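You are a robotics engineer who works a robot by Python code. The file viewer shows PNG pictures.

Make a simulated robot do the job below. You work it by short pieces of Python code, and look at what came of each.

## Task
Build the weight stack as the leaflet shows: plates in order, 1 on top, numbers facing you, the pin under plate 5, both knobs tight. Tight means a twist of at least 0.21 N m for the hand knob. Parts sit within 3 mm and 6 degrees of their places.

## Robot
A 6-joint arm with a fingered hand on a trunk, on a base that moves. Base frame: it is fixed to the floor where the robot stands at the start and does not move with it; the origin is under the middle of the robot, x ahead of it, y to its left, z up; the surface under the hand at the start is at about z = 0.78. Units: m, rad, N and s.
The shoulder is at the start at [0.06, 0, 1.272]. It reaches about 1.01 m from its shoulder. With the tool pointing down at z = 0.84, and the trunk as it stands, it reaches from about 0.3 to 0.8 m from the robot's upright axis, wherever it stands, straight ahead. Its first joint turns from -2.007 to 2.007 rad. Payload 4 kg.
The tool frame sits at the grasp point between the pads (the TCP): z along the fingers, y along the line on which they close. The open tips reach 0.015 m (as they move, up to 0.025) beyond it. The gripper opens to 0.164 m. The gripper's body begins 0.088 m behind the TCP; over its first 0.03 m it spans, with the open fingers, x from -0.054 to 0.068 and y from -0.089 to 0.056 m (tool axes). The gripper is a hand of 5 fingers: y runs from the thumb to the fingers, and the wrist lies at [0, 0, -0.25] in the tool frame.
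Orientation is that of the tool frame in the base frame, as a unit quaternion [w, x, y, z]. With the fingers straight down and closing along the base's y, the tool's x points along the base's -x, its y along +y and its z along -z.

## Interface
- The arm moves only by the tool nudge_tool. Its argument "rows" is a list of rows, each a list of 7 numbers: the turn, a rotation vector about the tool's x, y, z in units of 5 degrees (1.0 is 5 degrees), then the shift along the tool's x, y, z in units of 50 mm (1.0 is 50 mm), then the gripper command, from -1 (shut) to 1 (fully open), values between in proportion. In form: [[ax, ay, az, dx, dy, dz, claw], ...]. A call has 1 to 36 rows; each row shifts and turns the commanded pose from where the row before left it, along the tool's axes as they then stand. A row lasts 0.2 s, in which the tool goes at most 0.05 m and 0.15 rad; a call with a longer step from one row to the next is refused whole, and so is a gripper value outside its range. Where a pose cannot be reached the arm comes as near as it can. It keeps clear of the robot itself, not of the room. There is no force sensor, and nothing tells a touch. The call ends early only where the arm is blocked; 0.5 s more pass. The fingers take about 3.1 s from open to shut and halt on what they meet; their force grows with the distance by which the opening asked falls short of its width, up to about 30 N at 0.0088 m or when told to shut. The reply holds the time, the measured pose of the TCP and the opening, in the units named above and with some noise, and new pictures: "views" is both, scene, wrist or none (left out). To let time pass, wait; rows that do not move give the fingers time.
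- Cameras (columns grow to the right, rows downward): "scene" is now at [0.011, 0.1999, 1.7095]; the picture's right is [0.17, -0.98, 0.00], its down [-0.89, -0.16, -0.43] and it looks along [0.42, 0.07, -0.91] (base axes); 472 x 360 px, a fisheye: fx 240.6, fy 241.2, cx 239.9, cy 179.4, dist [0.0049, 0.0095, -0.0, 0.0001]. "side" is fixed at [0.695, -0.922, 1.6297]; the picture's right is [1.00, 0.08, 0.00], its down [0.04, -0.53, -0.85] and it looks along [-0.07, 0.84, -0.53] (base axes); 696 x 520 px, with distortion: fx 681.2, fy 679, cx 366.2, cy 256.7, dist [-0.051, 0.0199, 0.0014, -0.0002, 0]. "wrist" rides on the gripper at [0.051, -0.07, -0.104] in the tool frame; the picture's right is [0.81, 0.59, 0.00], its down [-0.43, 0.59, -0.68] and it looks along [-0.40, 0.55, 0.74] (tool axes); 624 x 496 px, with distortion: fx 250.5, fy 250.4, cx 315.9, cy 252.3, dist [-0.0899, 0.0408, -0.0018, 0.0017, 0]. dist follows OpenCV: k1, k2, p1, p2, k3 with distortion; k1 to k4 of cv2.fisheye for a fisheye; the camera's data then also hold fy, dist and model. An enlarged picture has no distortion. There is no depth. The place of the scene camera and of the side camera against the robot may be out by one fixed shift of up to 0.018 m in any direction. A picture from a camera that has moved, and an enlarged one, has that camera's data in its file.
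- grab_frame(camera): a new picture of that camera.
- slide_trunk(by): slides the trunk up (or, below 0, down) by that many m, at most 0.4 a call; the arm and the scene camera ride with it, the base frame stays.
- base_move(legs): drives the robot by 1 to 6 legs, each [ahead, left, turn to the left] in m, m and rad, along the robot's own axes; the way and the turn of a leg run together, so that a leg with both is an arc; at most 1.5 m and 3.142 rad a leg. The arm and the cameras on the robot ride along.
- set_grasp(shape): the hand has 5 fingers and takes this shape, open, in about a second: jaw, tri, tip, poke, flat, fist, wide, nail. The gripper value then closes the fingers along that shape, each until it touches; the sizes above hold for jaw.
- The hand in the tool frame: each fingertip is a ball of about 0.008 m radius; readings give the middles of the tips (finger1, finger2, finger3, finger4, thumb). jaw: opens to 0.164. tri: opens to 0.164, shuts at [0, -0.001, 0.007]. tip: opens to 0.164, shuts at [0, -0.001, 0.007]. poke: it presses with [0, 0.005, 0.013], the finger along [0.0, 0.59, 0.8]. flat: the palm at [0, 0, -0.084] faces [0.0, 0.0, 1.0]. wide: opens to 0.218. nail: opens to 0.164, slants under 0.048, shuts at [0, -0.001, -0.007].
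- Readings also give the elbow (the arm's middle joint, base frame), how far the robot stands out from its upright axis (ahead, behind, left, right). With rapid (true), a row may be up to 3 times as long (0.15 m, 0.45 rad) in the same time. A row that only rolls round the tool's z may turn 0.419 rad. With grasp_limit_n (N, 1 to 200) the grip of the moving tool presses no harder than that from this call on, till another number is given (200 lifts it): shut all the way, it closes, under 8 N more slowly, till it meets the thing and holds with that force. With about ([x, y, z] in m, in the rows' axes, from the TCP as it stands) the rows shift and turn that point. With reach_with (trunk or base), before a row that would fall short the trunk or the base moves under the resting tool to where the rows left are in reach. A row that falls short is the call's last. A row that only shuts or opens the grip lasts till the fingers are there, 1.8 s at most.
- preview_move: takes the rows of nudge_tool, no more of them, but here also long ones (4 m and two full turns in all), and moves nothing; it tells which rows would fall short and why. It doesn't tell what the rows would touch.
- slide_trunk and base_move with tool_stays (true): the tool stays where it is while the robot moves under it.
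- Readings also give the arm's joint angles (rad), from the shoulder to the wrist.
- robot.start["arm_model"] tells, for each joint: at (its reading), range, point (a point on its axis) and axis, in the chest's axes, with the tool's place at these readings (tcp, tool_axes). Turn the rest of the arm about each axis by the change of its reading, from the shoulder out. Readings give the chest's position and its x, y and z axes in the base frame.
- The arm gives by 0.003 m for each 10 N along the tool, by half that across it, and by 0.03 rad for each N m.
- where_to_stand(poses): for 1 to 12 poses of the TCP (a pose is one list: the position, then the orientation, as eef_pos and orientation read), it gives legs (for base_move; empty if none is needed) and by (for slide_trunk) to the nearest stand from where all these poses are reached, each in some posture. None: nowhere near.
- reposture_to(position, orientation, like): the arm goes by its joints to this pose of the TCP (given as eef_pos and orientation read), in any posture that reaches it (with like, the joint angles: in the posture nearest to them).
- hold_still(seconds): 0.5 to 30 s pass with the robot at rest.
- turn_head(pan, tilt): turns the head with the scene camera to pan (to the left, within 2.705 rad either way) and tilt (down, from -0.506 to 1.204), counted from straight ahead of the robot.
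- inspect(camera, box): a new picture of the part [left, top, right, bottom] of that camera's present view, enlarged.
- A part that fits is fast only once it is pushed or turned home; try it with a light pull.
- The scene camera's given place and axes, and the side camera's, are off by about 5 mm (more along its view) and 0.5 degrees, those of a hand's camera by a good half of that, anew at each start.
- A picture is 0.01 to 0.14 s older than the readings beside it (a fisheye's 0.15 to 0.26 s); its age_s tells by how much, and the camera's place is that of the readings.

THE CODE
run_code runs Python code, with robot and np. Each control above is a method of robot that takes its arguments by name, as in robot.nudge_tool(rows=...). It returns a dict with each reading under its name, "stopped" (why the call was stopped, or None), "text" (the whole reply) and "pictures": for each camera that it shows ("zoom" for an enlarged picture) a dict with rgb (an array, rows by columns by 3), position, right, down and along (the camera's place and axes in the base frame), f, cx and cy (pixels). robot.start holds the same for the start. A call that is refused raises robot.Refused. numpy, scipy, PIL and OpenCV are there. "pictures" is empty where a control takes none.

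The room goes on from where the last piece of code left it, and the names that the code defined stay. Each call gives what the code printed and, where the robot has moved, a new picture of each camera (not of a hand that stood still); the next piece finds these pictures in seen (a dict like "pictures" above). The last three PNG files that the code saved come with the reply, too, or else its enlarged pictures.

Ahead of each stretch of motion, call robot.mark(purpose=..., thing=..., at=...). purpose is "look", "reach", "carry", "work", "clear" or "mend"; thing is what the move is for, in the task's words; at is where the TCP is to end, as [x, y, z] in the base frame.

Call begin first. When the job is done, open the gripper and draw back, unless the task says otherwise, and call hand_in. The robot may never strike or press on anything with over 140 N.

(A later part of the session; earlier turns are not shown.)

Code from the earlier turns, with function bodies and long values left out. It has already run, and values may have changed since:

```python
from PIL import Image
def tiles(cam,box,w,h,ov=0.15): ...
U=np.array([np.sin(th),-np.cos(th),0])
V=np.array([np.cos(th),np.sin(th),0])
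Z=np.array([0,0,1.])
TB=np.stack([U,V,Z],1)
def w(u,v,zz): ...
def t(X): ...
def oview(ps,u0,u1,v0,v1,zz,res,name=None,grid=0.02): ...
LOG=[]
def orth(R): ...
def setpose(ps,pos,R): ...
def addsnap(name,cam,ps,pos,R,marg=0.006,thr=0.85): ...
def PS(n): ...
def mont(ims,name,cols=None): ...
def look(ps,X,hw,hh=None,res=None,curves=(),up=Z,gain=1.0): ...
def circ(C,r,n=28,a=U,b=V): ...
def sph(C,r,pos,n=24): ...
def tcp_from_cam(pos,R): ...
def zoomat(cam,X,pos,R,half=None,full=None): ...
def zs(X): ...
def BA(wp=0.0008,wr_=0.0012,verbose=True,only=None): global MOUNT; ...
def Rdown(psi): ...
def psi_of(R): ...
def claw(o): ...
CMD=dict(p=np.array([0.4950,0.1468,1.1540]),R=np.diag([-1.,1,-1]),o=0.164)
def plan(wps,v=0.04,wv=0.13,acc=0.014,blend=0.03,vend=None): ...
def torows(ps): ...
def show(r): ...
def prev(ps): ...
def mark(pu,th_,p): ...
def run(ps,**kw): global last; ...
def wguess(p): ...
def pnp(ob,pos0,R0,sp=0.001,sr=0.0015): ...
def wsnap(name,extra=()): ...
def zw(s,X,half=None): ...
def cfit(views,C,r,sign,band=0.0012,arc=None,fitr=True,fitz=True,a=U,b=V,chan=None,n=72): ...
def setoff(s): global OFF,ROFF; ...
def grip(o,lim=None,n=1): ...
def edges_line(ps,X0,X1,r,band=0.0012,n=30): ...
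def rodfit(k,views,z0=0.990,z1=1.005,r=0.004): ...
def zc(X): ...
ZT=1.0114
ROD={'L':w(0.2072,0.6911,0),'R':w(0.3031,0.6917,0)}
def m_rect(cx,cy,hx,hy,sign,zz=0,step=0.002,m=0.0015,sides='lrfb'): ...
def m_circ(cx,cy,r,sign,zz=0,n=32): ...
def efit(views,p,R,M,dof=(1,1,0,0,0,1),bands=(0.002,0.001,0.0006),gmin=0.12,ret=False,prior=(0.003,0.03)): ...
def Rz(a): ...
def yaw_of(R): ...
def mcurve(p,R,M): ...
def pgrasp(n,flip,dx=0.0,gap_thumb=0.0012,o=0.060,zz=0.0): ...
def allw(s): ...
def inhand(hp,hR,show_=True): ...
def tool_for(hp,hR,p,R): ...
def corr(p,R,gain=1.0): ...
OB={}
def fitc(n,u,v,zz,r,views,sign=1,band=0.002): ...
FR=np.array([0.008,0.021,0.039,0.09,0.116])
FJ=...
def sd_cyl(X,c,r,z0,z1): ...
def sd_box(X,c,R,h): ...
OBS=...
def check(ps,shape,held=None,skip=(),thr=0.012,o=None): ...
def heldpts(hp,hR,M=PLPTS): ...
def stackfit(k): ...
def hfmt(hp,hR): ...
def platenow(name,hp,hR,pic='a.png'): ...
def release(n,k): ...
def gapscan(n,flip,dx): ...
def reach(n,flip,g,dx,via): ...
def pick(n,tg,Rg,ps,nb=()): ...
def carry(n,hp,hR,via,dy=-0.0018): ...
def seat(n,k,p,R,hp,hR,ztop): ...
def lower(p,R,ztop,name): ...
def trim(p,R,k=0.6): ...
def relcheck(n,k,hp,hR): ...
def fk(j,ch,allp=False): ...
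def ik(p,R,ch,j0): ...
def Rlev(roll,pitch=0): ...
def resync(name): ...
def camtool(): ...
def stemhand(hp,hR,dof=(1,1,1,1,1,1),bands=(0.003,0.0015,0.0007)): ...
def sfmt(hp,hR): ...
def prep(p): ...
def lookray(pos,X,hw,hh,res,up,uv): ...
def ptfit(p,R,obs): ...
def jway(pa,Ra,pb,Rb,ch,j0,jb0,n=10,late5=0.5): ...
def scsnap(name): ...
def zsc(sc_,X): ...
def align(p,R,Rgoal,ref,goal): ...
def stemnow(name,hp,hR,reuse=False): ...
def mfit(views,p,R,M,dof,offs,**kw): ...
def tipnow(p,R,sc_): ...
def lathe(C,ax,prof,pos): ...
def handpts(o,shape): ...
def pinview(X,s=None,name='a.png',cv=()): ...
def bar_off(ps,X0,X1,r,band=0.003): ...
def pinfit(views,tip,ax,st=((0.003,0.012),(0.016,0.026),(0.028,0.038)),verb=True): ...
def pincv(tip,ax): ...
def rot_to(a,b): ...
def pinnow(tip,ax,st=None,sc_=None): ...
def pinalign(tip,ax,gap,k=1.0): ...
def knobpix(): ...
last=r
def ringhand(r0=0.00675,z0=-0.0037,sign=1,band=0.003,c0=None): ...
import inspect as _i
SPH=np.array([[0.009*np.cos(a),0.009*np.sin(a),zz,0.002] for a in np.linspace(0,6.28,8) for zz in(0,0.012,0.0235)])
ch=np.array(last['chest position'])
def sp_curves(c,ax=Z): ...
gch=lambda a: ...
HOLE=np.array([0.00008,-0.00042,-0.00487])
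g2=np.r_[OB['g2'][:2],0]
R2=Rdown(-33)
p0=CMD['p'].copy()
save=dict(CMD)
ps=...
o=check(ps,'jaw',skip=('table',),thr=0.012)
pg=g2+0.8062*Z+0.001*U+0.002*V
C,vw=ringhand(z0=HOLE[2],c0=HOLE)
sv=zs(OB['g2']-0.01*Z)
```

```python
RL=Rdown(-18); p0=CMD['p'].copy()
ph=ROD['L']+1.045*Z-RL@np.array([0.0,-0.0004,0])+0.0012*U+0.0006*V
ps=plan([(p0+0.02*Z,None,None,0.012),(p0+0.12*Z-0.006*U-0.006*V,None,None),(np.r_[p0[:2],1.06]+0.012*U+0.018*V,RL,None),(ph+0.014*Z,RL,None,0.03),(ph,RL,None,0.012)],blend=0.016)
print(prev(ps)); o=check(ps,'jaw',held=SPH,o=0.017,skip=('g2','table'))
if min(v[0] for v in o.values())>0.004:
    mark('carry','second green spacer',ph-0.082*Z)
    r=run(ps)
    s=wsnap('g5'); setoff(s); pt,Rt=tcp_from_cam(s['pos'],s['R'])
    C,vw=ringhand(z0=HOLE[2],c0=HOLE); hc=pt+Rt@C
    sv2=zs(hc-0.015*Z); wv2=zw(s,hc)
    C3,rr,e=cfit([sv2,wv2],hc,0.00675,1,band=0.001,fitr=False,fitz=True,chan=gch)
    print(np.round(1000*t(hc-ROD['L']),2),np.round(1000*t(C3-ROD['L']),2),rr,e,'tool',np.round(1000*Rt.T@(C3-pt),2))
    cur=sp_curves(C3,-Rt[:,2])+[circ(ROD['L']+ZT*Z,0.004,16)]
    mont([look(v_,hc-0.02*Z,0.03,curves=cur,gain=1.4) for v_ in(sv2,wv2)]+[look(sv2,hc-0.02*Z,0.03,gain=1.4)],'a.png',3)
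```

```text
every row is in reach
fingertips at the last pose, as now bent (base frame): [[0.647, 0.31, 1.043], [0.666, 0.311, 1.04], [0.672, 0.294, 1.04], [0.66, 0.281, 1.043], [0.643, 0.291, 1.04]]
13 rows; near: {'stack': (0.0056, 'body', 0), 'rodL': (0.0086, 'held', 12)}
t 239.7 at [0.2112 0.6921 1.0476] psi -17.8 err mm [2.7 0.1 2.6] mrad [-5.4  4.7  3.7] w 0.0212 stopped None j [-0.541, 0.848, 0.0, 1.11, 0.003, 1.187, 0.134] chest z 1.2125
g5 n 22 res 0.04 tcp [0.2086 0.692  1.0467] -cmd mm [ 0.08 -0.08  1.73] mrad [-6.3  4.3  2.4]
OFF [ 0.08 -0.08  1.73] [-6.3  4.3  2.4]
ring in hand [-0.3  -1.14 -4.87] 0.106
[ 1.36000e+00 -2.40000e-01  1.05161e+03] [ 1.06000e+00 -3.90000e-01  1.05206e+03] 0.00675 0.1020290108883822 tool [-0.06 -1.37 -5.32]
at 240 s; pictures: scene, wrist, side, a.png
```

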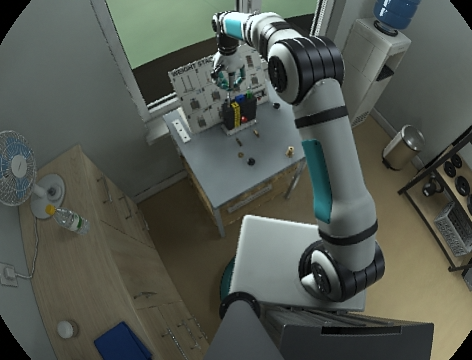

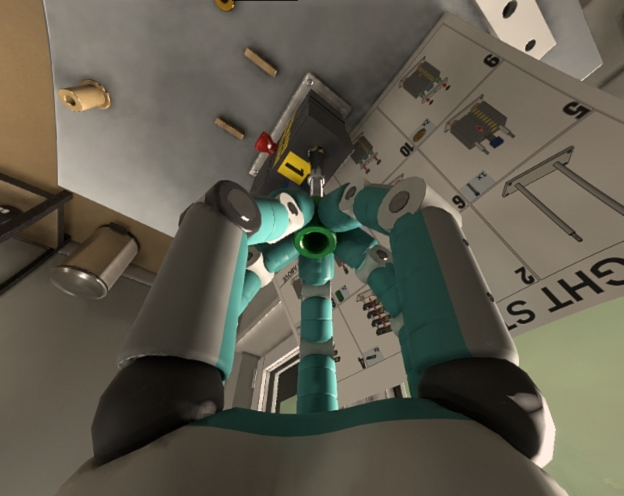

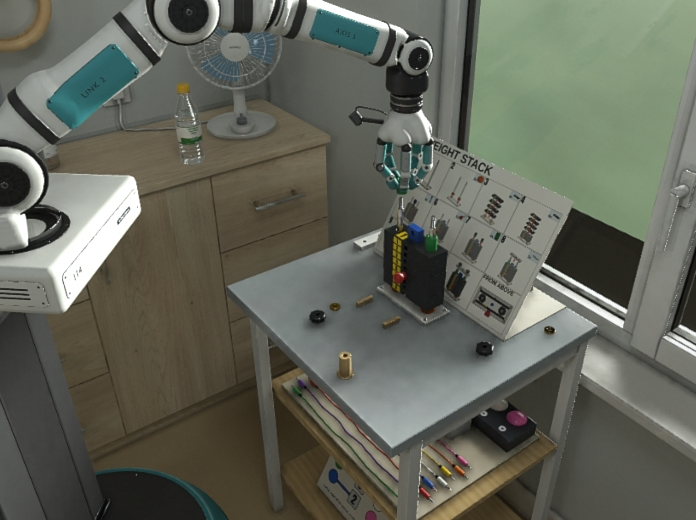

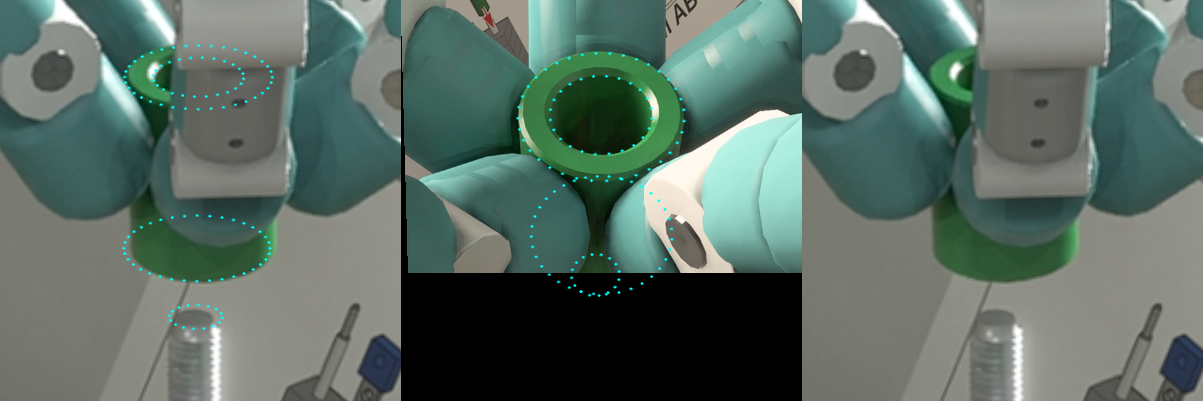

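```python
BARV={}
BARV['g5']=setpose(tiles('wrist',[455,0,600,100],78,62),s['pos'],s['R'])
WA1V={'g5':zw(s,w(0.177,0.547,0.786))}
HOLE2=Rt.T@(C3-pt)
p1=CMD['p']-0.0012*U-0.0001*V
ps=plan([(p1-0.004*Z,None,None,0.006),(p1-0.03*Z,None,None,0.008)],blend=0.002)
r=run(ps)
s=wsnap('g6'); setoff(s); pt,Rt=tcp_from_cam(s['pos'],s['R'])
C,vw=ringhand(z0=HOLE2[2],c0=HOLE2); hc=pt+Rt@C
print('hole top - rod',np.round(1000*t(hc-ROD['L']),2))
sv2=zs(hc-0.015*Z); wv2=zw(s,hc-0.01*Z)
cur=sp_curves(hc,-Rt[:,2])+[circ(ROD['L']+0.9865*Z,0.006,20)]
mont([look(v_,hc-0.02*Z,0.03,curves=cur,gain=1.4) for v_ in(sv2,wv2)]+[look(sv2,hc-0.02*Z,0.03,gain=1.4)],'a.png',3)
```

```text
t 241.2 at [0.2105 0.6925 1.016 ] psi -17.9 err mm [3.1 0.5 1. ] mrad [-4.9  2.8  1. ] w 0.0212 stopped None j [-0.545, 0.881, 0.0, 1.133, 0.003, 1.129, 0.136] chest z 1.2125
g6 n 22 res 0.04 tcp [0.2071 0.6917 1.0159] -cmd mm [-0.24 -0.23  0.91] mrad [-5.6  4.2  2.5]
OFF [-0.24 -0.23  0.91] [-5.6  4.2  2.5]
ring in hand [ 0.05 -1.52 -5.32] 0.056
hole top - rod [-6.10000e-01 -7.50000e-01  1.02124e+03]
at 241 s; pictures: scene, wrist, side, a.png
```

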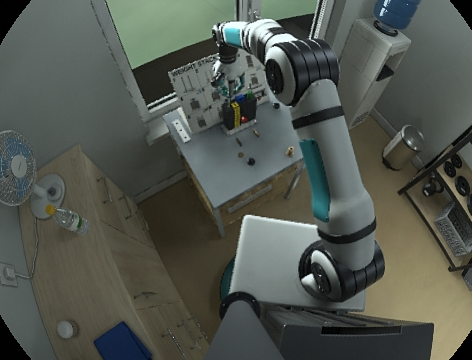

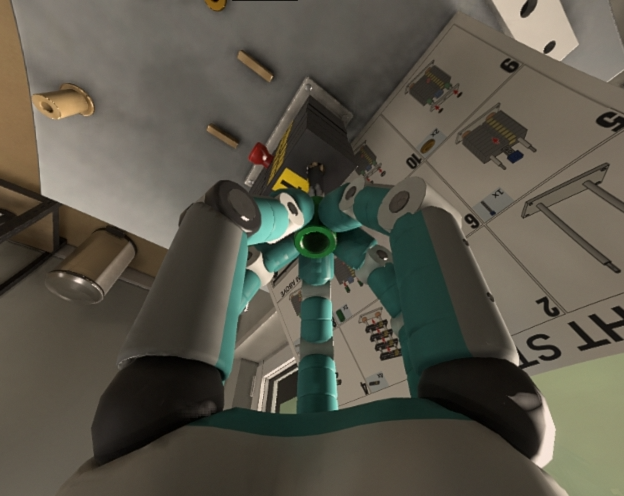

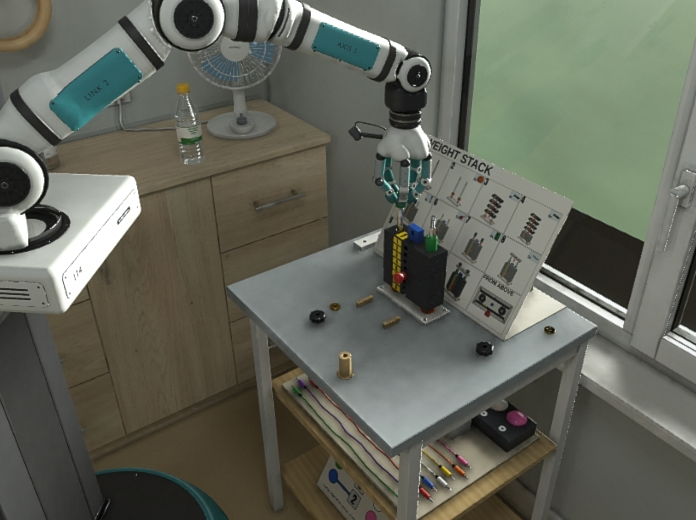

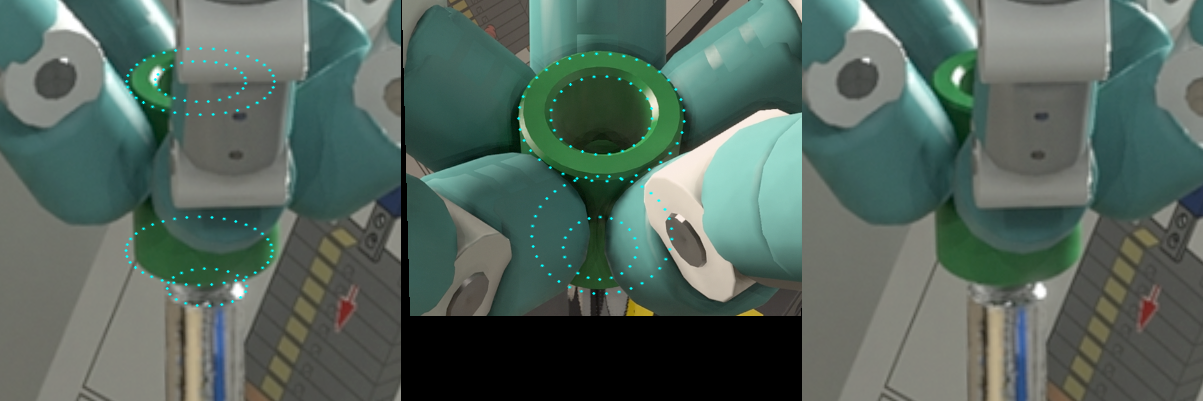

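```python
BARV['g6']=setpose(tiles('wrist',[470,0,610,100],78,62),s['pos'],s['R'])
p1=CMD['p']+0.0002*U+0.0002*V
ps=plan([(p1-0.002*Z,None,None,0.003),(p1-0.012*Z,None,None,0.004),(np.r_[p1[:2],0.9625],None,None,0.012)],blend=0.001)
r=run(ps)
s=wsnap('g7'); setoff(s); pt,Rt=tcp_from_cam(s['pos'],s['R'])
hc=pt+Rt@HOLE2
print('hole top - rod',np.round(1000*t(hc-ROD['L']),2))
BARV['g7']=setpose(tiles('wrist',[490,0,624,124],78,62),s['pos'],s['R'])
sv2=zs(hc-0.015*Z); wv2=zw(s,hc-0.0*Z)
cur=sp_curves(hc,-Rt[:,2])
mont([look(v_,hc-0.01*Z,0.035,curves=cur,gain=1.4) for v_ in(sv2,wv2)]+[look(sv2,hc-0.01*Z,0.035,gain=1.4)],'a.png',3)
```

```text
t 243.1 at [0.2093 0.6924 0.9631] psi -17.9 err mm [1.7 0.2 0.6] mrad [-4.9  2.8  1. ] w 0.0217 stopped None j [-0.545, 0.948, 0.0, 1.154, 0.003, 1.042, 0.138] chest z 1.2125
g7 n 16 res 0.03 tcp [0.2066 0.6907 0.963 ] -cmd mm [-0.9  -1.49  0.55] mrad [-5.2  3.8  2.8]
OFF [-0.9  -1.49  0.55] [-5.2  3.8  2.8]
hole top - rod [-9.2000e-01 -1.7100e+00  9.6838e+02]
at 243 s; pictures: scene, wrist, side, a.png
```

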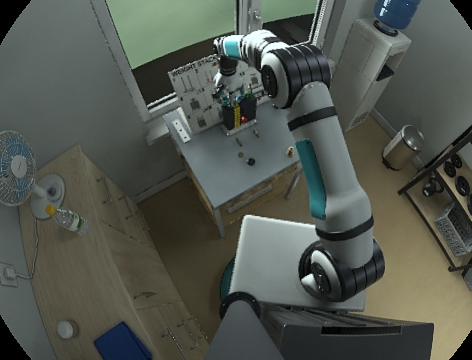

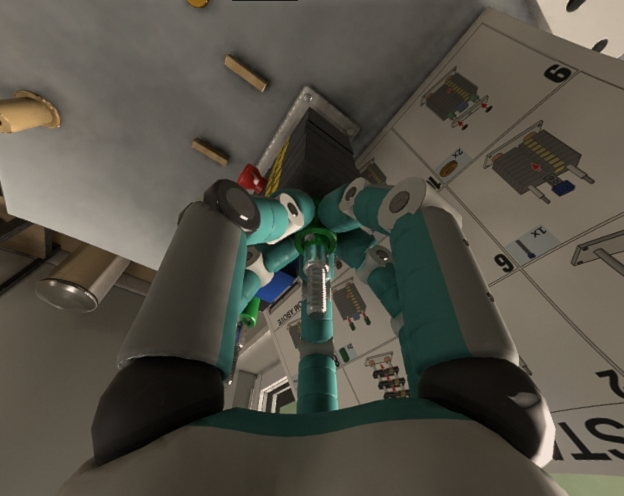

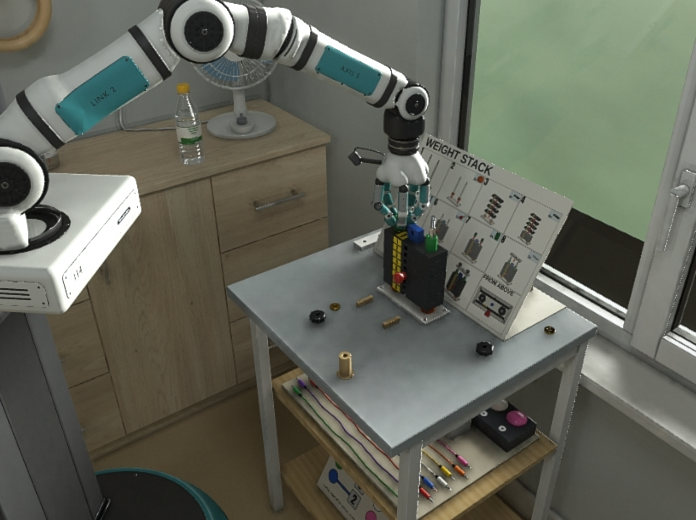

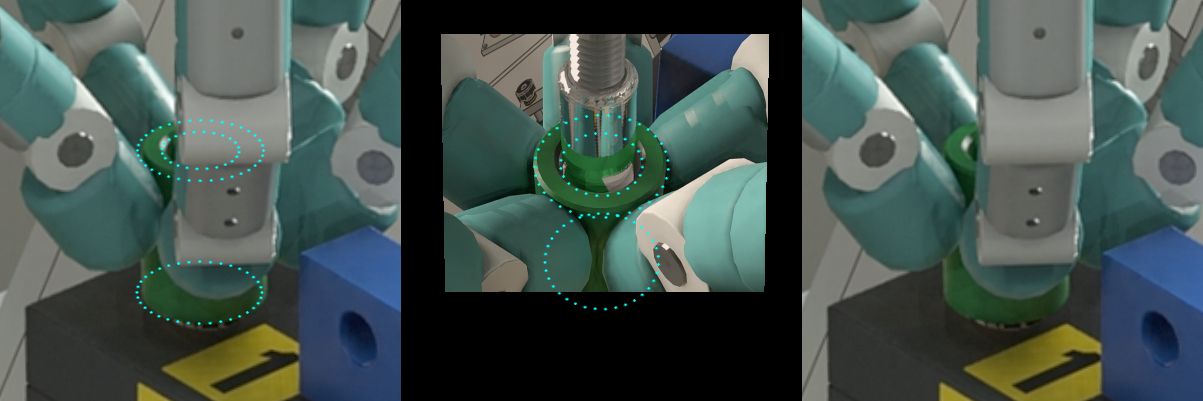

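```python
sc_=scsnap('g7s')
Xb=w(0.012,0.79,0.7925)
BARV['sc']=zsc(sc_,Xb); BARV['side']=zs(Xb)
ims=[oview(BARV[k],-0.04,0.08,0.69,0.89,0.7925,0.00035,grid=0.02) for k in('sc','side','g5','g6')]
mont(ims,'a.png',4)
mont([look(BARV['side'],Xb,0.09,0.06,res=0.0003),look(BARV['sc'],Xb,0.09,0.1,res=0.0004)],'b.png',2)
```

```text
g7s 25 7.243014114103615e-05
at 243 s; pictures: a.png, b.png
```

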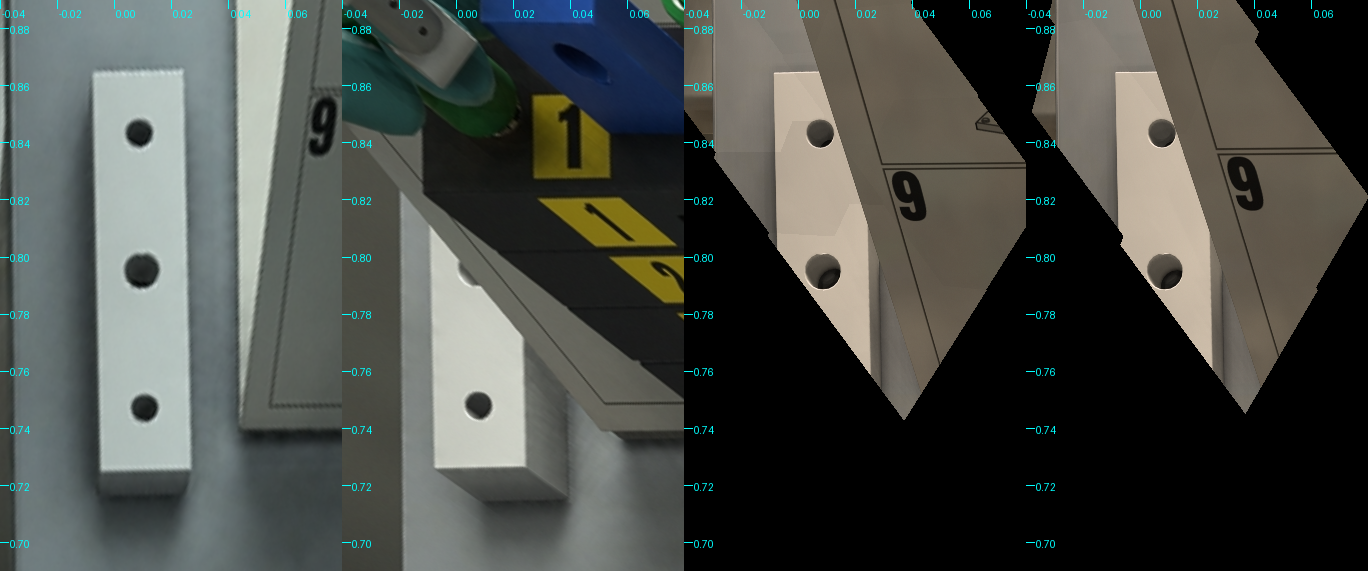

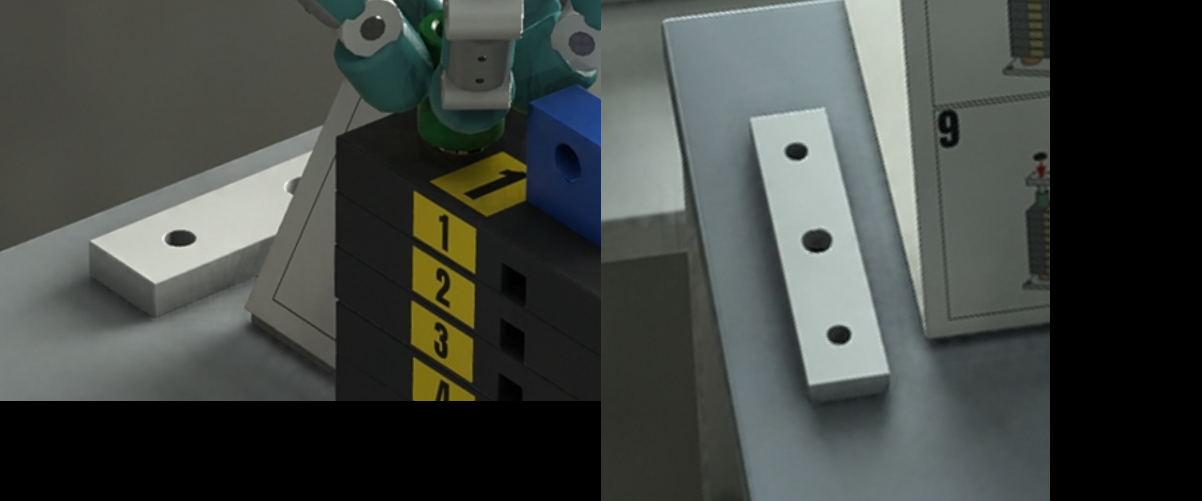

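```python
res={}
for nm,vs,c,r0 in(('front',('sc','side'),(0.0098,0.7472),0.0047),('mid',('sc','g5','g6'),(0.009,0.7951),0.006),('rear',('sc','g5','g6'),(0.008,0.8433),0.0047)):
    C,rr,e=cfit([BARV[k] for k in vs],w(*c,0.7937),r0,1,band=0.002); C,rr,e=cfit([BARV[k] for k in vs],C,rr,1,band=0.0008)
    res[nm]=C; print(nm,np.round(t(C),4),round(rr,5),round(e,3))
print(np.linalg.norm(res['rear']-res['front']))
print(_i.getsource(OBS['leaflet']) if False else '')
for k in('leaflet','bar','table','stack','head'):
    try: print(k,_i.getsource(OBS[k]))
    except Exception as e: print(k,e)
print(FR,FJ)
```

```text
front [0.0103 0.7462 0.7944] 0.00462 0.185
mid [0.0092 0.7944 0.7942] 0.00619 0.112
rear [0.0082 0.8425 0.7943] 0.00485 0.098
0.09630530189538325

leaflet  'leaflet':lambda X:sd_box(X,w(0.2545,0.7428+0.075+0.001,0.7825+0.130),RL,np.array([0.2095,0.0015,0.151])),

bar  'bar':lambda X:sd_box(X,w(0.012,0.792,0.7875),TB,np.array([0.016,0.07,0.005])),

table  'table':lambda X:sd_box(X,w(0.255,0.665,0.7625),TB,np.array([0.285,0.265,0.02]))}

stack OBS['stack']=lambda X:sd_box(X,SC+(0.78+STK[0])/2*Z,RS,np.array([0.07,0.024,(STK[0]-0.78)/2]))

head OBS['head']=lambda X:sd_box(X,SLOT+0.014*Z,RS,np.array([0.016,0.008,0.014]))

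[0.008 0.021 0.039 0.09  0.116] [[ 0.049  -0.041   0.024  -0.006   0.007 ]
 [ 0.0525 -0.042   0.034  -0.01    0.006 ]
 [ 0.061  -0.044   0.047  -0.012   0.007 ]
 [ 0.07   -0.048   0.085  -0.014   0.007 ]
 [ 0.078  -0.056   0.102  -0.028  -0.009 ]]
at 243 s; pictures: none, as the robot has not moved
```

```python
ex=U+0.008*V; ex/=np.linalg.norm(ex); ez=Z+0.5767*V; ez-=ex*(ez@ex); ez/=np.linalg.norm(ez); RLEAF=np.stack([ex,np.cross(ez,ex),ez],1)
OBS['leaflet']=lambda X:sd_box(X,w(0.2535,0.7428+0.075+0.001,0.7825+0.130),RLEAF,np.array([0.2105,0.0015,0.151]))
print(TB)
OBS['leafbase']=lambda X:sd_box(X,w(0.2535,0.83,0.7835),TB,np.array([0.2105,0.087,0.001]))
OBS.pop('g2',None)
OBS['spL']=lambda X:np.hypot(np.maximum(np.linalg.norm(X[:,:2]-ROD['L'][:2],axis=1)-0.011,0),np.maximum(X[:,2]-0.9661,0))
for r_ in LOG:
    p=t(np.array(r_['eef_pos']))
    if r_.get('shape')!='jaw' and (p[2]<0.83): print(r_['time'],r_.get('shape'),np.round(p,4),r_['gripper_width'],r_['fingertips'])
```

```text
[[ 0.65868946  0.75241491  0.        ]
 [-0.75241491  0.65868946  0.        ]
 [ 0.          0.          1.        ]]
36.0 tri [0.4619 0.4494 0.8012] 0.0611 [[0.113, -0.0369, -0.0108], [0.0227, 0.0302, 0.0073], [-0.0216, 0.031, 0.0074], [-0.1114, -0.0363, -0.0095], [0.0, -0.0384, 0.0063]]
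37.3 tri [0.4617 0.4492 0.8009] 0.0498 [[0.109, -0.0345, -0.0065], [0.0129, 0.0228, 0.0056], [-0.0126, 0.0226, 0.0057], [-0.1054, -0.0337, -0.0042], [-0.0002, -0.0343, 0.006]]
38.6 tri [0.4618 0.4494 0.8015] 0.056 [[0.109, -0.0345, -0.0065], [0.0159, 0.0258, 0.0064], [-0.0153, 0.0265, 0.0058], [-0.1011, -0.0335, -0.0012], [-0.0002, -0.0384, 0.0056]]
39.5 tri [0.4638 0.4512 0.7982] 0.0578 [[0.109, -0.0345, -0.0065], [0.02, 0.0298, 0.0071], [-0.0197, 0.0291, 0.0075], [-0.1091, -0.0358, -0.0084], [-0.0002, -0.0384, 0.0056]]
40.8 tri [0.4623 0.4488 0.7965] 0.05 [[0.1067, -0.0351, -0.006], [0.0145, 0.0231, 0.0045], [-0.0134, 0.0233, 0.0062], [-0.106, -0.0343, -0.0044], [-0.0004, -0.0365, 0.0062]]
58.4 tri [0.0587 0.6764 0.7966] 0.0592 [[0.1127, -0.0365, -0.0105], [0.0209, 0.0301, 0.0059], [-0.0223, 0.0301, 0.0062], [-0.1108, -0.036, -0.0089], [-0.0008, -0.0382, 0.0073]]
59.7 tri [0.0588 0.6762 0.7962] 0.0487 [[0.1095, -0.0358, -0.0072], [0.0156, 0.0232, 0.0061], [-0.0149, 0.0229, 0.0062], [-0.1098, -0.0365, -0.0073], [0.0004, -0.0345, 0.0061]]
70.9 tri [0.0578 0.5327 0.7989] 0.0597 [[0.1119, -0.036, -0.0101], [0.0215, 0.0304, 0.007], [-0.0222, 0.0309, 0.006], [-0.1117, -0.0358, -0.0083], [0.0008, -0.0377, 0.0072]]
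72.9 tri [0.0585 0.5321 0.7978] 0.0502 [[0.0939, -0.0311, 0.0036], [0.0148, 0.0254, 0.0046], [-0.0162, 0.0259, 0.0054], [-0.1, -0.0324, -0.0007], [0.0005, -0.0318, 0.0058]]
87.1 tri [0.4487 0.6217 0.7967] 0.0595 [[0.113, -0.0368, -0.0116], [0.0212, 0.0295, 0.0068], [-0.0213, 0.0299, 0.0071], [-0.1127, -0.0364, -0.0114], [-0.0006, -0.038, 0.0058]]
88.2 tri [0.4488 0.6213 0.7969] 0.0494 [[0.1114, -0.0374, -0.01], [0.0172, 0.0248, 0.0065], [-0.0165, 0.0255, 0.0061], [-0.1107, -0.0361, -0.0088], [0.0006, -0.0336, 0.0061]]
102.2 tri [0.0528 0.4592 0.7974] 0.058 [[0.1127, -0.0376, -0.0109], [0.0217, 0.0303, 0.0064], [-0.0223, 0.03, 0.0075], [-0.1124, -0.0359, -0.0113], [-0.0002, -0.038, 0.0067]]
103.1 tri [0.0528 0.4592 0.7969] 0.0513 [[0.1096, -0.0339, -0.0076], [0.0152, 0.0257, 0.0054], [-0.015, 0.0254, 0.0044], [-0.1094, -0.0361, -0.009], [-0.0003, -0.0317, 0.0054]]
117.9 tri [0.3022 0.5275 0.797 ] 0.0581 [[0.1113, -0.0362, -0.0092], [0.0218, 0.0298, 0.0062], [-0.0223, 0.0312, 0.0066], [-0.113, -0.0364, -0.0109], [0.0, -0.0371, 0.0079]]
118.8 tri [0.3012 0.5286 0.7975] 0.0496 [[0.1087, -0.0352, -0.0072], [0.0159, 0.0267, 0.0055], [-0.0155, 0.0273, 0.0048], [-0.1095, -0.035, -0.0073], [-0.0003, -0.0311, 0.0056]]
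132.3 tri [0.0495 0.6052 0.7983] 0.0584 [[0.1131, -0.0361, -0.0113], [0.0216, 0.0303, 0.007], [-0.0222, 0.0301, 0.007], [-0.1119, -0.036, -0.0089], [-0.0001, -0.0376, 0.0072]]
134.4 tri [0.0489 0.6051 0.7978] 0.0498 [[0.0932, -0.0301, 0.0033], [0.0155, 0.0246, 0.0052], [-0.0152, 0.0241, 0.0059], [-0.0949, -0.031, 0.0024], [-0.0006, -0.0333, 0.0069]]
146.1 tri [0.4585 0.5324 0.7962] 0.0591 [[0.1131, -0.0372, -0.0107], [0.023, 0.0305, 0.0068], [-0.0225, 0.0299, 0.007], [-0.1127, -0.0372, -0.0107], [-0.0003, -0.0372, 0.0058]]
148.0 tri [0.4579 0.5332 0.7961] 0.0496 [[0.0943, -0.0313, 0.0018], [0.0136, 0.0244, 0.0049], [-0.0139, 0.0237, 0.0054], [-0.0968, -0.0322, 0.0024], [0.0005, -0.0347, 0.0068]]
at 243 s; pictures: none, as the robot has not moved
```

```python
BC=np.r_[((res['front']+res['rear'])/2)[:2],0.7945]; BD=res['rear']-res['front']; BD[2]=0; BD/=np.linalg.norm(BD)
HF=BC-0.048*BD
def barobs(c,d): 
    R_=np.stack([np.cross(d,Z),d,Z],1); return lambda X:sd_box(X,c-0.006*Z,R_,np.array([0.016,0.07,0.006]))
OBS['bar']=barobs(BC,BD)
F2=np.array([0.0217,0.030,0.0066])
save=dict(CMD)
for psi in(-100,-90,-80):
    R_=Rdown(psi); pd=HF+0.0065*Z-R_@F2
    CMD.update(p=pd+0.15*Z,R=R_,o=0.058); print(psi,np.round(t(pd),4),end=' '); check(plan([(pd,None,None)]),'tri',thr=0.03)
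    print(np.round(ik(pd,R_,ch,last['joint angles'])[0],2),ik(pd,R_,ch,last['joint angles'])[1:])
for vv in(0.72,0.71,0.70,0.69):
    pg=w(0.0103+0.0025,vv,0.796); CMD.update(p=pg+0.1*Z,R=Rdown(-90),o=0.058); print(vv,end=' '); check(plan([(pg,None,None)]),'tri',thr=0.03,skip=('bar','table'))
CMD.update(save)
sc=robot.grab_frame(camera='scene')['pictures']['scene']
Image.fromarray(robot.inspect(camera='scene',box=[110,70,230,170])['pictures']['zoom']['rgb']).save('a.png')
```

```text
-100 [-0.0231  0.7302  0.8076] 7 rows; near: {'leaflet': (0.0133, 'f2', 6), 'bar': (-0.0008, 'f2', 6), 'table': (0.0112, 'f2', 6), 'leafbase': (0.029, 'f2', 6)}
[-0.88  1.4   0.    0.73 -0.    1.02  1.91] (1.6709131476331806e-07, 0.3933271518174071)
-90 [-0.0197  0.7246  0.8076] 7 rows; near: {'leaflet': (0.0122, 'f2', 6), 'bar': (-0.0008, 'f2', 6), 'table': (0.0112, 'f2', 6), 'leafbase': (0.029, 'f2', 6)}
[-0.88  1.37  0.    0.78 -0.    0.99  1.73] (1.4476767650244796e-07, 0.4214937298923024)
-80 [-0.0155  0.7198  0.8076] 7 rows; near: {'leaflet': (0.0122, 'f2', 6), 'bar': (-0.0008, 'f2', 6), 'table': (0.0112, 'f2', 6), 'leafbase': (0.0291, 'f2', 6)}
[-0.87  1.34  0.    0.83 -0.    0.97  1.55] (1.2653300722245942e-07, 0.44516329912245434)
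0.72 5 rows; near: {'leaflet': (-0.0052, 'f2', 4), 'leafbase': (-0.0022, 'f2', 4)}
0.71 5 rows; near: {'leaflet': (0.0033, 'f2', 4), 'leafbase': (0.0046, 'f2', 4)}
0.7 5 rows; near: {'leaflet': (0.0122, 'f2', 4), 'leafbase': (0.0137, 'f2', 4)}
0.69 5 rows; near: {'leaflet': (0.0213, 'f2', 4), 'leafbase': (0.0229, 'f2', 4)}
at 243 s; pictures: a.png
```

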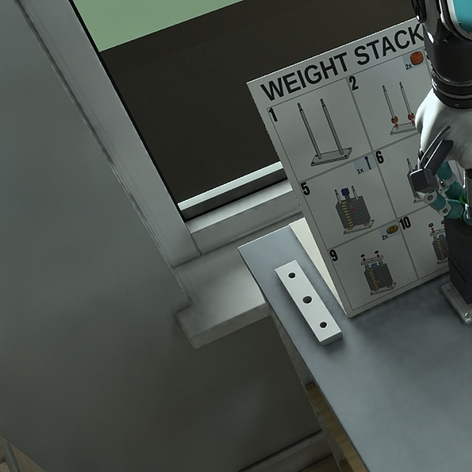

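```python
p0=CMD['p'].copy(); pu=np.r_[p0[:2],1.05]
mark('clear','second green spacer',pu); grip(0.04,200)
ps=plan([(p0+0.06*Z,None,0.045,0.035),(pu,None,0.06)]); check(ps,'jaw'); run(ps)
R_=Rdown(-90); pd=HF+0.0065*Z-R_@F2
mark('reach','top bar',pd)
last=robot.set_grasp(shape='tri'); LOG.append(last); CMD['o']=0.164
ps=plan([(w(0.10,0.68,1.04),Rdown(-50),0.125),(pd+0.13*Z-0.012*U-0.012*V,R_,0.08),(pd+0.018*Z+0.001*U+0.0015*V,R_,0.058,0.025)],blend=0.03)
print(prev(ps)); o=check(ps,'tri',thr=0.02)
if min(v[0] for v in o.values())>0.006:
    r=run(ps); print(r['fingertips'])
    s=wsnap('b0'); setoff(s)
```

```text
t 244.6 at [0.2074 0.6912 0.9623] psi -17.9 err mm [-0.1 -1.  -0.2] mrad [-4.9  2.8  1. ] w 0.0405 stopped None j [-0.546, 0.948, 0.0, 1.155, 0.003, 1.042, 0.138] chest z 1.2125
[[0.0261, -0.0084, 0.0063], [0.0171, 0.0219, 0.0072], [-0.0176, 0.0226, 0.0067], [-0.0269, -0.0095, 0.0061], [0.0, -0.0266, 0.0058]]
5 rows; near: {'head': (0.0028, 'f4', 0), 'spL': (0.0082, 'f5', 0)}
t 246.1 at [0.2115 0.691  1.0514] psi -17.9 err mm [ 4.  -1.2  1.4] mrad [-4.9  2.8  1. ] w 0.0598 stopped None j [-0.543, 0.838, 0.0, 1.117, 0.003, 1.189, 0.134] chest z 1.2125
every row is in reach
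fingertips at the last pose, as now bent (base frame): [[0.592, 0.59, 0.836], [0.621, 0.472, 0.822], [0.542, 0.403, 0.821], [0.429, 0.446, 0.835], [0.474, 0.558, 0.822]]
17 rows; near: {'rodL': (0.018, 'f3', 4), 'leaflet': (0.0178, 'f2', 16), 'bar': (0.0172, 'f2', 16)}
t 251.0 at [-0.0195  0.7242  0.8263] psi -89.9 err mm [-0.8 -2.   0.7] mrad [-6.8  4.7  2.2] w 0.0575 stopped None j [-0.873, 1.299, 0.0, 0.855, 0.005, 0.991, 1.723] chest z 1.2112
[[0.11, -0.0356, -0.0082], [0.0221, 0.0292, 0.0055], [-0.0212, 0.0289, 0.0066], [-0.1124, -0.0353, -0.0111], [0.0004, -0.0357, 0.0053]]
b0 n 0 res -1.00 tcp [-0.0214  0.7236  0.8273] -cmd mm [-2.65 -2.52  1.75] mrad [-5.6  3.4  1.4]
OFF [-2.65 -2.52  1.75] [-5.6  3.4  1.4]
at 251 s; pictures: scene, wrist, side, 1601_zoom.png, 1602_zoom.png, 1603_zoom.png
```

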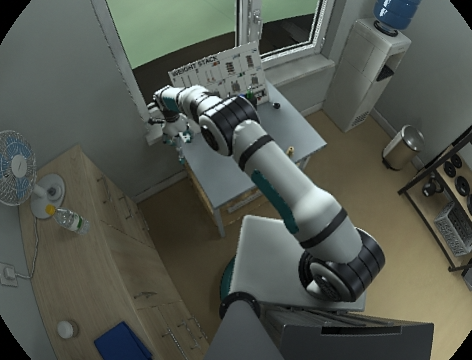

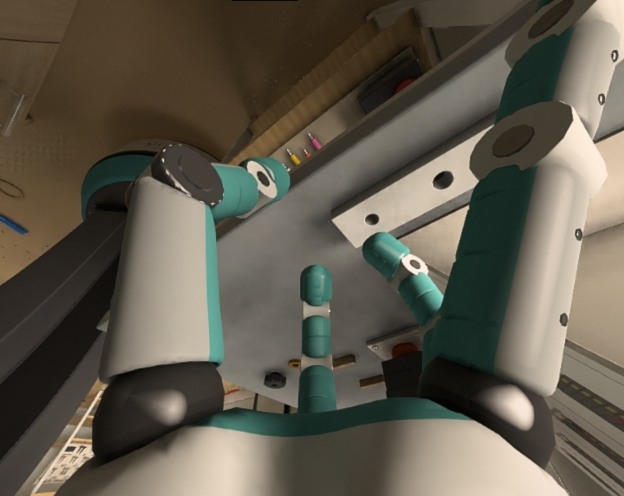

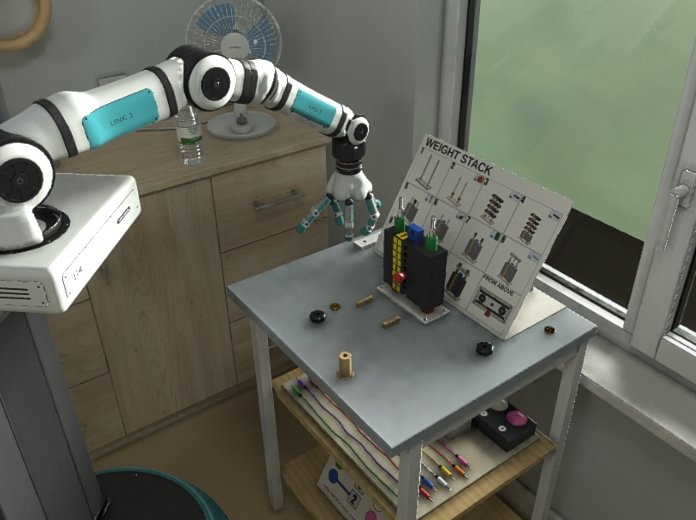

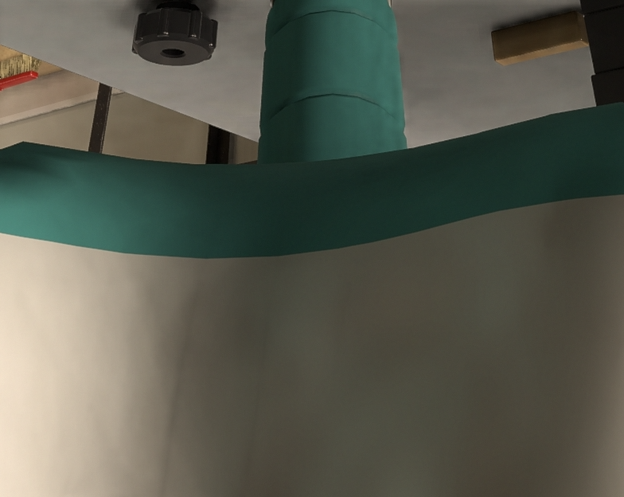

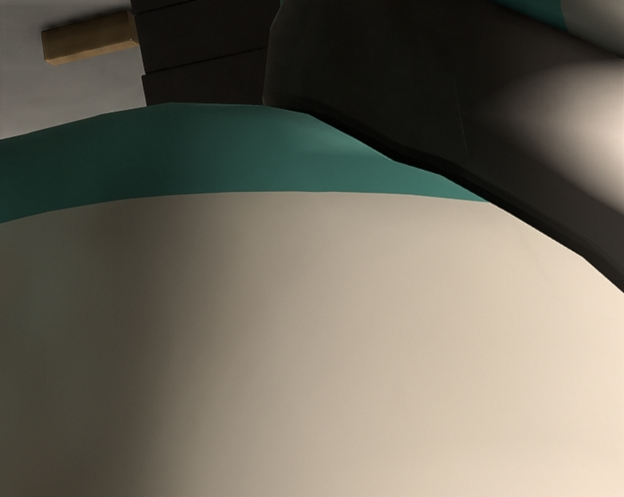

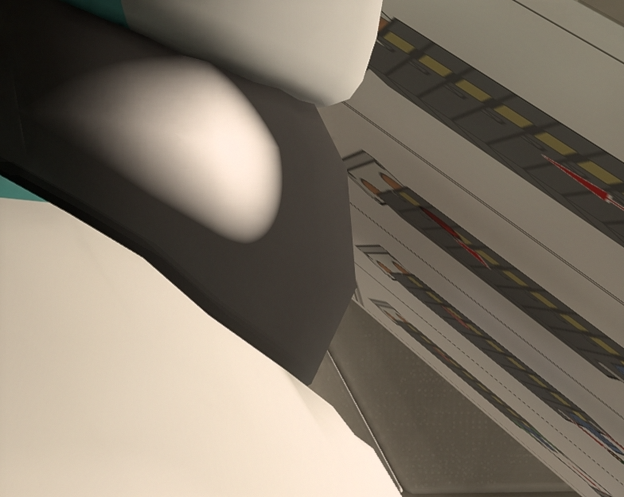

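```python
pt,Rt=tcp_from_cam(s['pos'],s['R'])
HM=BC.copy()
for nm,c,r0 in(('front',HF,0.0047),('mid',HM,0.0062)):
    wv=zw(s,c); C,rr,e=cfit([wv],c,r0,1,band=0.003,fitr=False,fitz=False); C,rr,e=cfit([wv],C,r0,1,band=0.0008,fitr=True,fitz=False); print(nm,np.round(1000*t(C-c),2),rr,e)
    if nm=='front': dC=C-c
pt=pt-dC; tipw=pt+Rt@np.array([0.0215,0.0296,0.0063]); print('tcp',t(pt),'tip-hole',np.round(1000*t(tipw-HF),2))
wv=zw(s,tipw+dC-0.008*Z); sv=zs(tipw)
def ball(c,r_,pos):
    d=c-pos; d/=np.linalg.norm(d); a=np.cross(d,Z); a/=np.linalg.norm(a); return circ(c,r_,28,a,np.cross(d,a))
mont([look(wv,tipw+dC-0.008*Z,0.03,curves=[ball(tipw+dC,0.008,s['pos']),circ(HF+dC,0.0047)],gain=1.3),look(sv,tipw-0.005*Z,0.035,curves=[ball(tipw,0.008,sv[0]['position']),circ(HF,0.0047)],gain=1.3)],'a.png')
```

```text
front [-0.69  0.23  0.  ] 0.004760609060160723 0.09066517764911697
mid [-0.62  0.11  0.  ] 0.006217277231602087 0.08111838337223307
tcp [-0.0206939   0.72339941  0.82734572] tip-hole [-1.41 -1.44 26.32]
at 251 s; pictures: a.png
```

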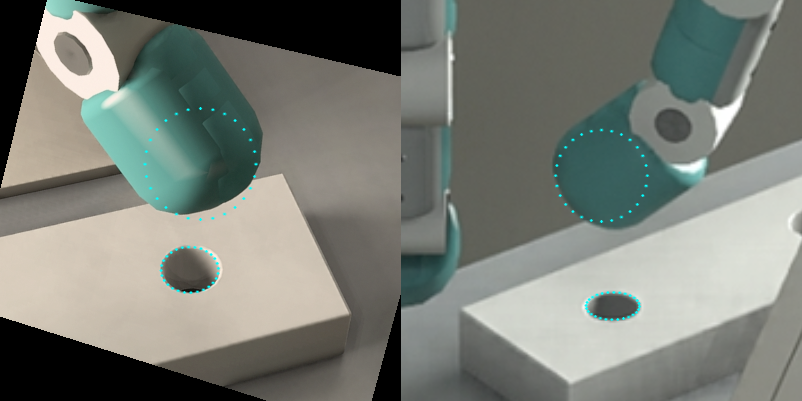

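```python
p1=CMD['p']+0.0005*U+0.0005*V
r=run(plan([(p1-0.016*Z,None,None,0.01),(p1-0.023*Z,None,None,0.004)],blend=0.002)); print(r['fingertips'])
def wpose(name):
    full=robot.grab_frame(camera='wrist')['pictures']['wrist']; pos,R=wguess(full); return dict(full=full,pos=pos,R=R)
s=wpose('b1'); pt,Rt=tcp_from_cam(s['pos'],s['R']); print(t(pt))
wv=zw(s,HF+0.004*Z); sv=zs(HF)
mont([look(wv,HF+0.004*Z,0.025,curves=[circ(HF,0.0047)],gain=1.3),look(sv,HF,0.035,curves=[circ(HF,0.0047)],gain=1.3)],'a.png')
```

```text
t 252.2 at [-0.0178  0.7252  0.8062] psi -90.0 err mm [ 0.4 -1.4  3.6] mrad [-4.4 -0.5  0.3] w 0.0581 stopped None j [-0.873, 1.349, 0.0, 0.813, 0.002, 0.981, 1.723] chest z 1.2113
[[0.11, -0.0356, -0.0082], [0.0221, 0.0292, 0.0055], [-0.0217, 0.0301, 0.0071], [-0.1129, -0.0362, -0.011], [0.0002, -0.037, 0.0063]]
[-0.01934014  0.72495388  0.80673992]
at 252 s; pictures: scene, wrist, side, a.png
```

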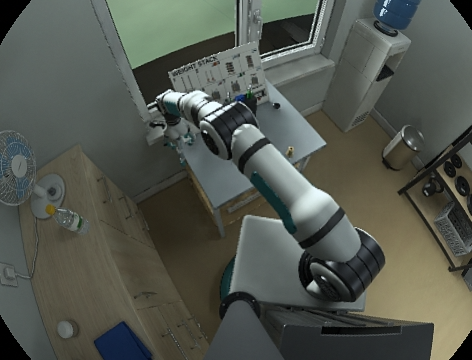

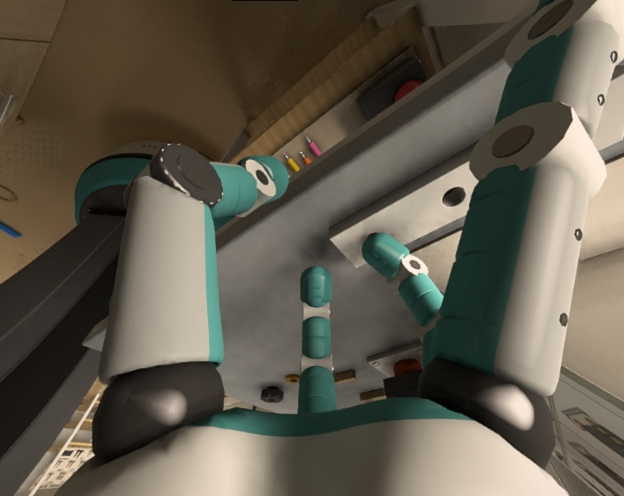

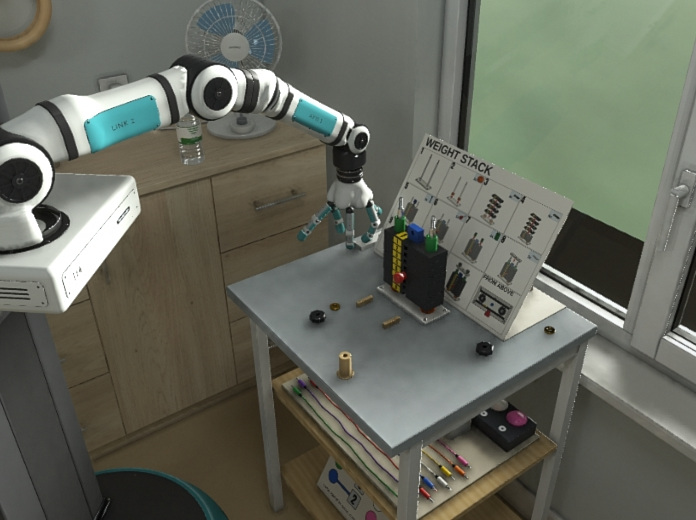

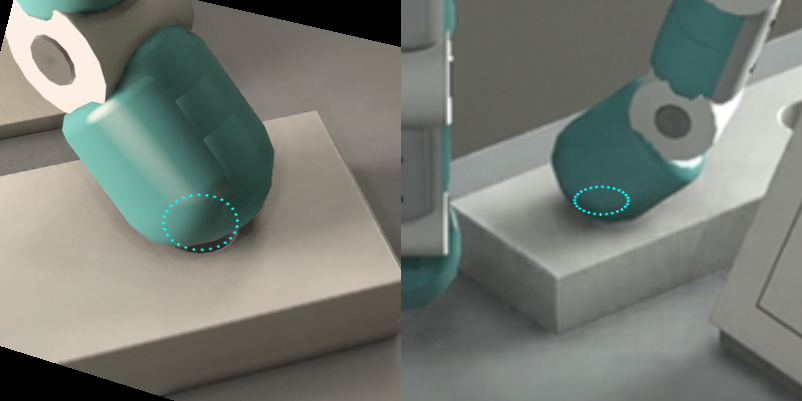

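```python
p1=CMD['p']-0.097*V+0.0005*Z
mark('work','top bar (slide it clear of the leaflet)',p1)
r=run(plan([(p1,None,None,0.014)],acc=0.006)); print(r['fingertips'])
s=wpose('b2'); pt,Rt=tcp_from_cam(s['pos'],s['R']); print(t(pt))
c=BC-0.097*V
sv=zs(c); 
mont([oview(sv,-0.04,0.08,0.60,0.80,0.7945,0.00035)],'a.png')
```

```text
t 254.3 at [-0.0198  0.6272  0.805 ] psi -89.9 err mm [-1.5 -2.4  1.9] mrad [-4.9  4.   2.2] w 0.0581 stopped None j [-0.895, 1.072, 0.0, 1.386, 0.007, 0.684, 1.742] chest z 1.2112
[[0.11, -0.0356, -0.0082], [0.0214, 0.0298, 0.0059], [-0.0217, 0.0301, 0.0071], [-0.1129, -0.0362, -0.011], [0.0003, -0.0364, 0.0064]]
[-0.01960414  0.62703859  0.80643371]
at 254 s; pictures: scene, wrist, side, a.png
```

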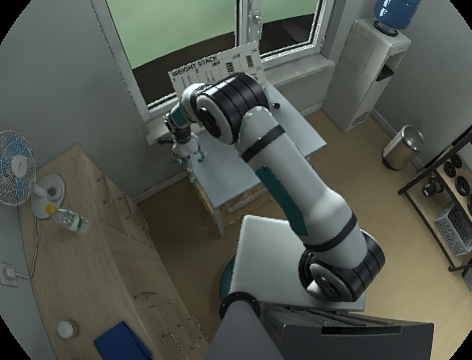

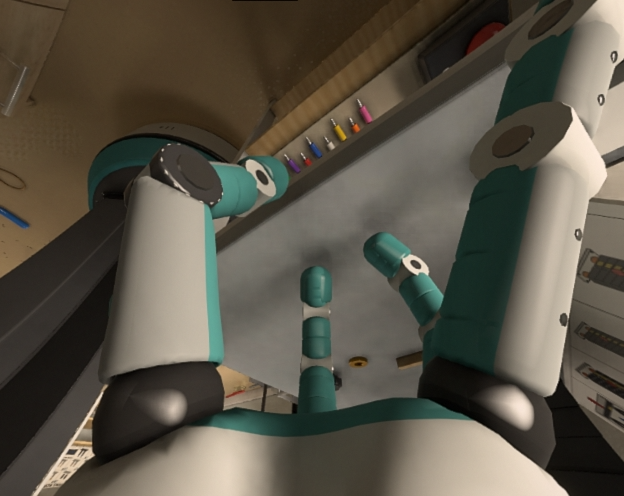

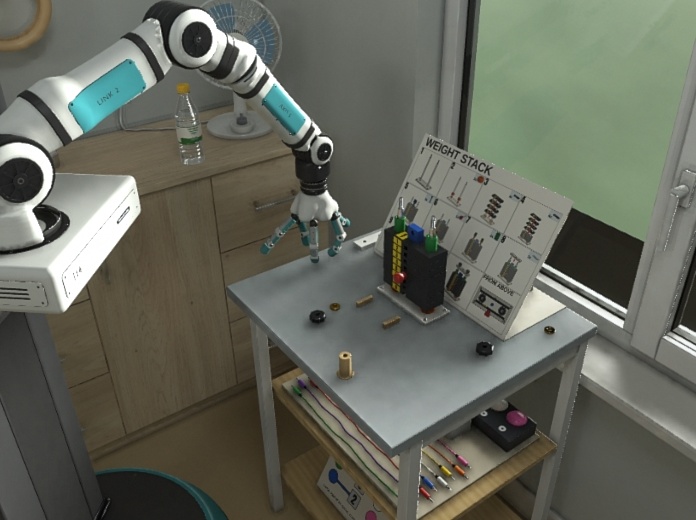

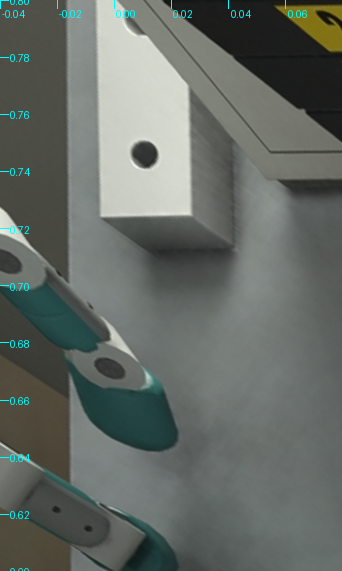

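```python
sc_=scsnap('b2s'); cv_=zsc(sc_,BC); sv=zs(HF)
C,rr,e=cfit([sv],res['front'],0.0047,1,band=0.002,fitr=False,fitz=False); C0,rr,e0=cfit([BARV['side']],res['front'],0.0047,1,band=0.002,fitr=False,fitz=False); print('front hole moved',np.round(1000*t(C-C0),2),e,e0)
tipw=pt+Rt@np.array([0.0215,0.0296,0.0063])
sv2=zs(tipw); cv2_=zsc(sc_,tipw)
mont([look(sv2,tipw-0.005*Z,0.035,curves=[ball(tipw,0.008,sv[0]['position'])],gain=1.3),look(cv_,BC-0.02*V,0.09,gain=1.2)],'a.png')
for r_ in LOG[-4:]:
    p_,R__=fk(r_['joint angles'],np.array(r_['chest position'])); print(r_['time'],np.round(t(np.array(r_['eef_pos'])),4),np.round(t(p_),4),r_['chest position'])
```

```text
b2s 21 6.355287449915781e-05
front hole moved [ 0.13 -0.21  0.  ] 0.12668500924559223 0.1439352404247352
247.0 [0.2114 0.6909 1.0509] [0.2098 0.69   1.0543] [0.0196, -0.0521, 1.2125]
251.0 [-0.0195  0.7242  0.8263] [-0.0184  0.7221  0.8299] [0.0179, -0.0527, 1.2112]
252.2 [-0.0178  0.7252  0.8062] [-0.018   0.7232  0.8096] [0.0176, -0.053, 1.2113]
254.3 [-0.0198  0.6272  0.805 ] [-0.0173  0.6262  0.8084] [0.0176, -0.053, 1.2112]
at 254 s; pictures: a.png
```

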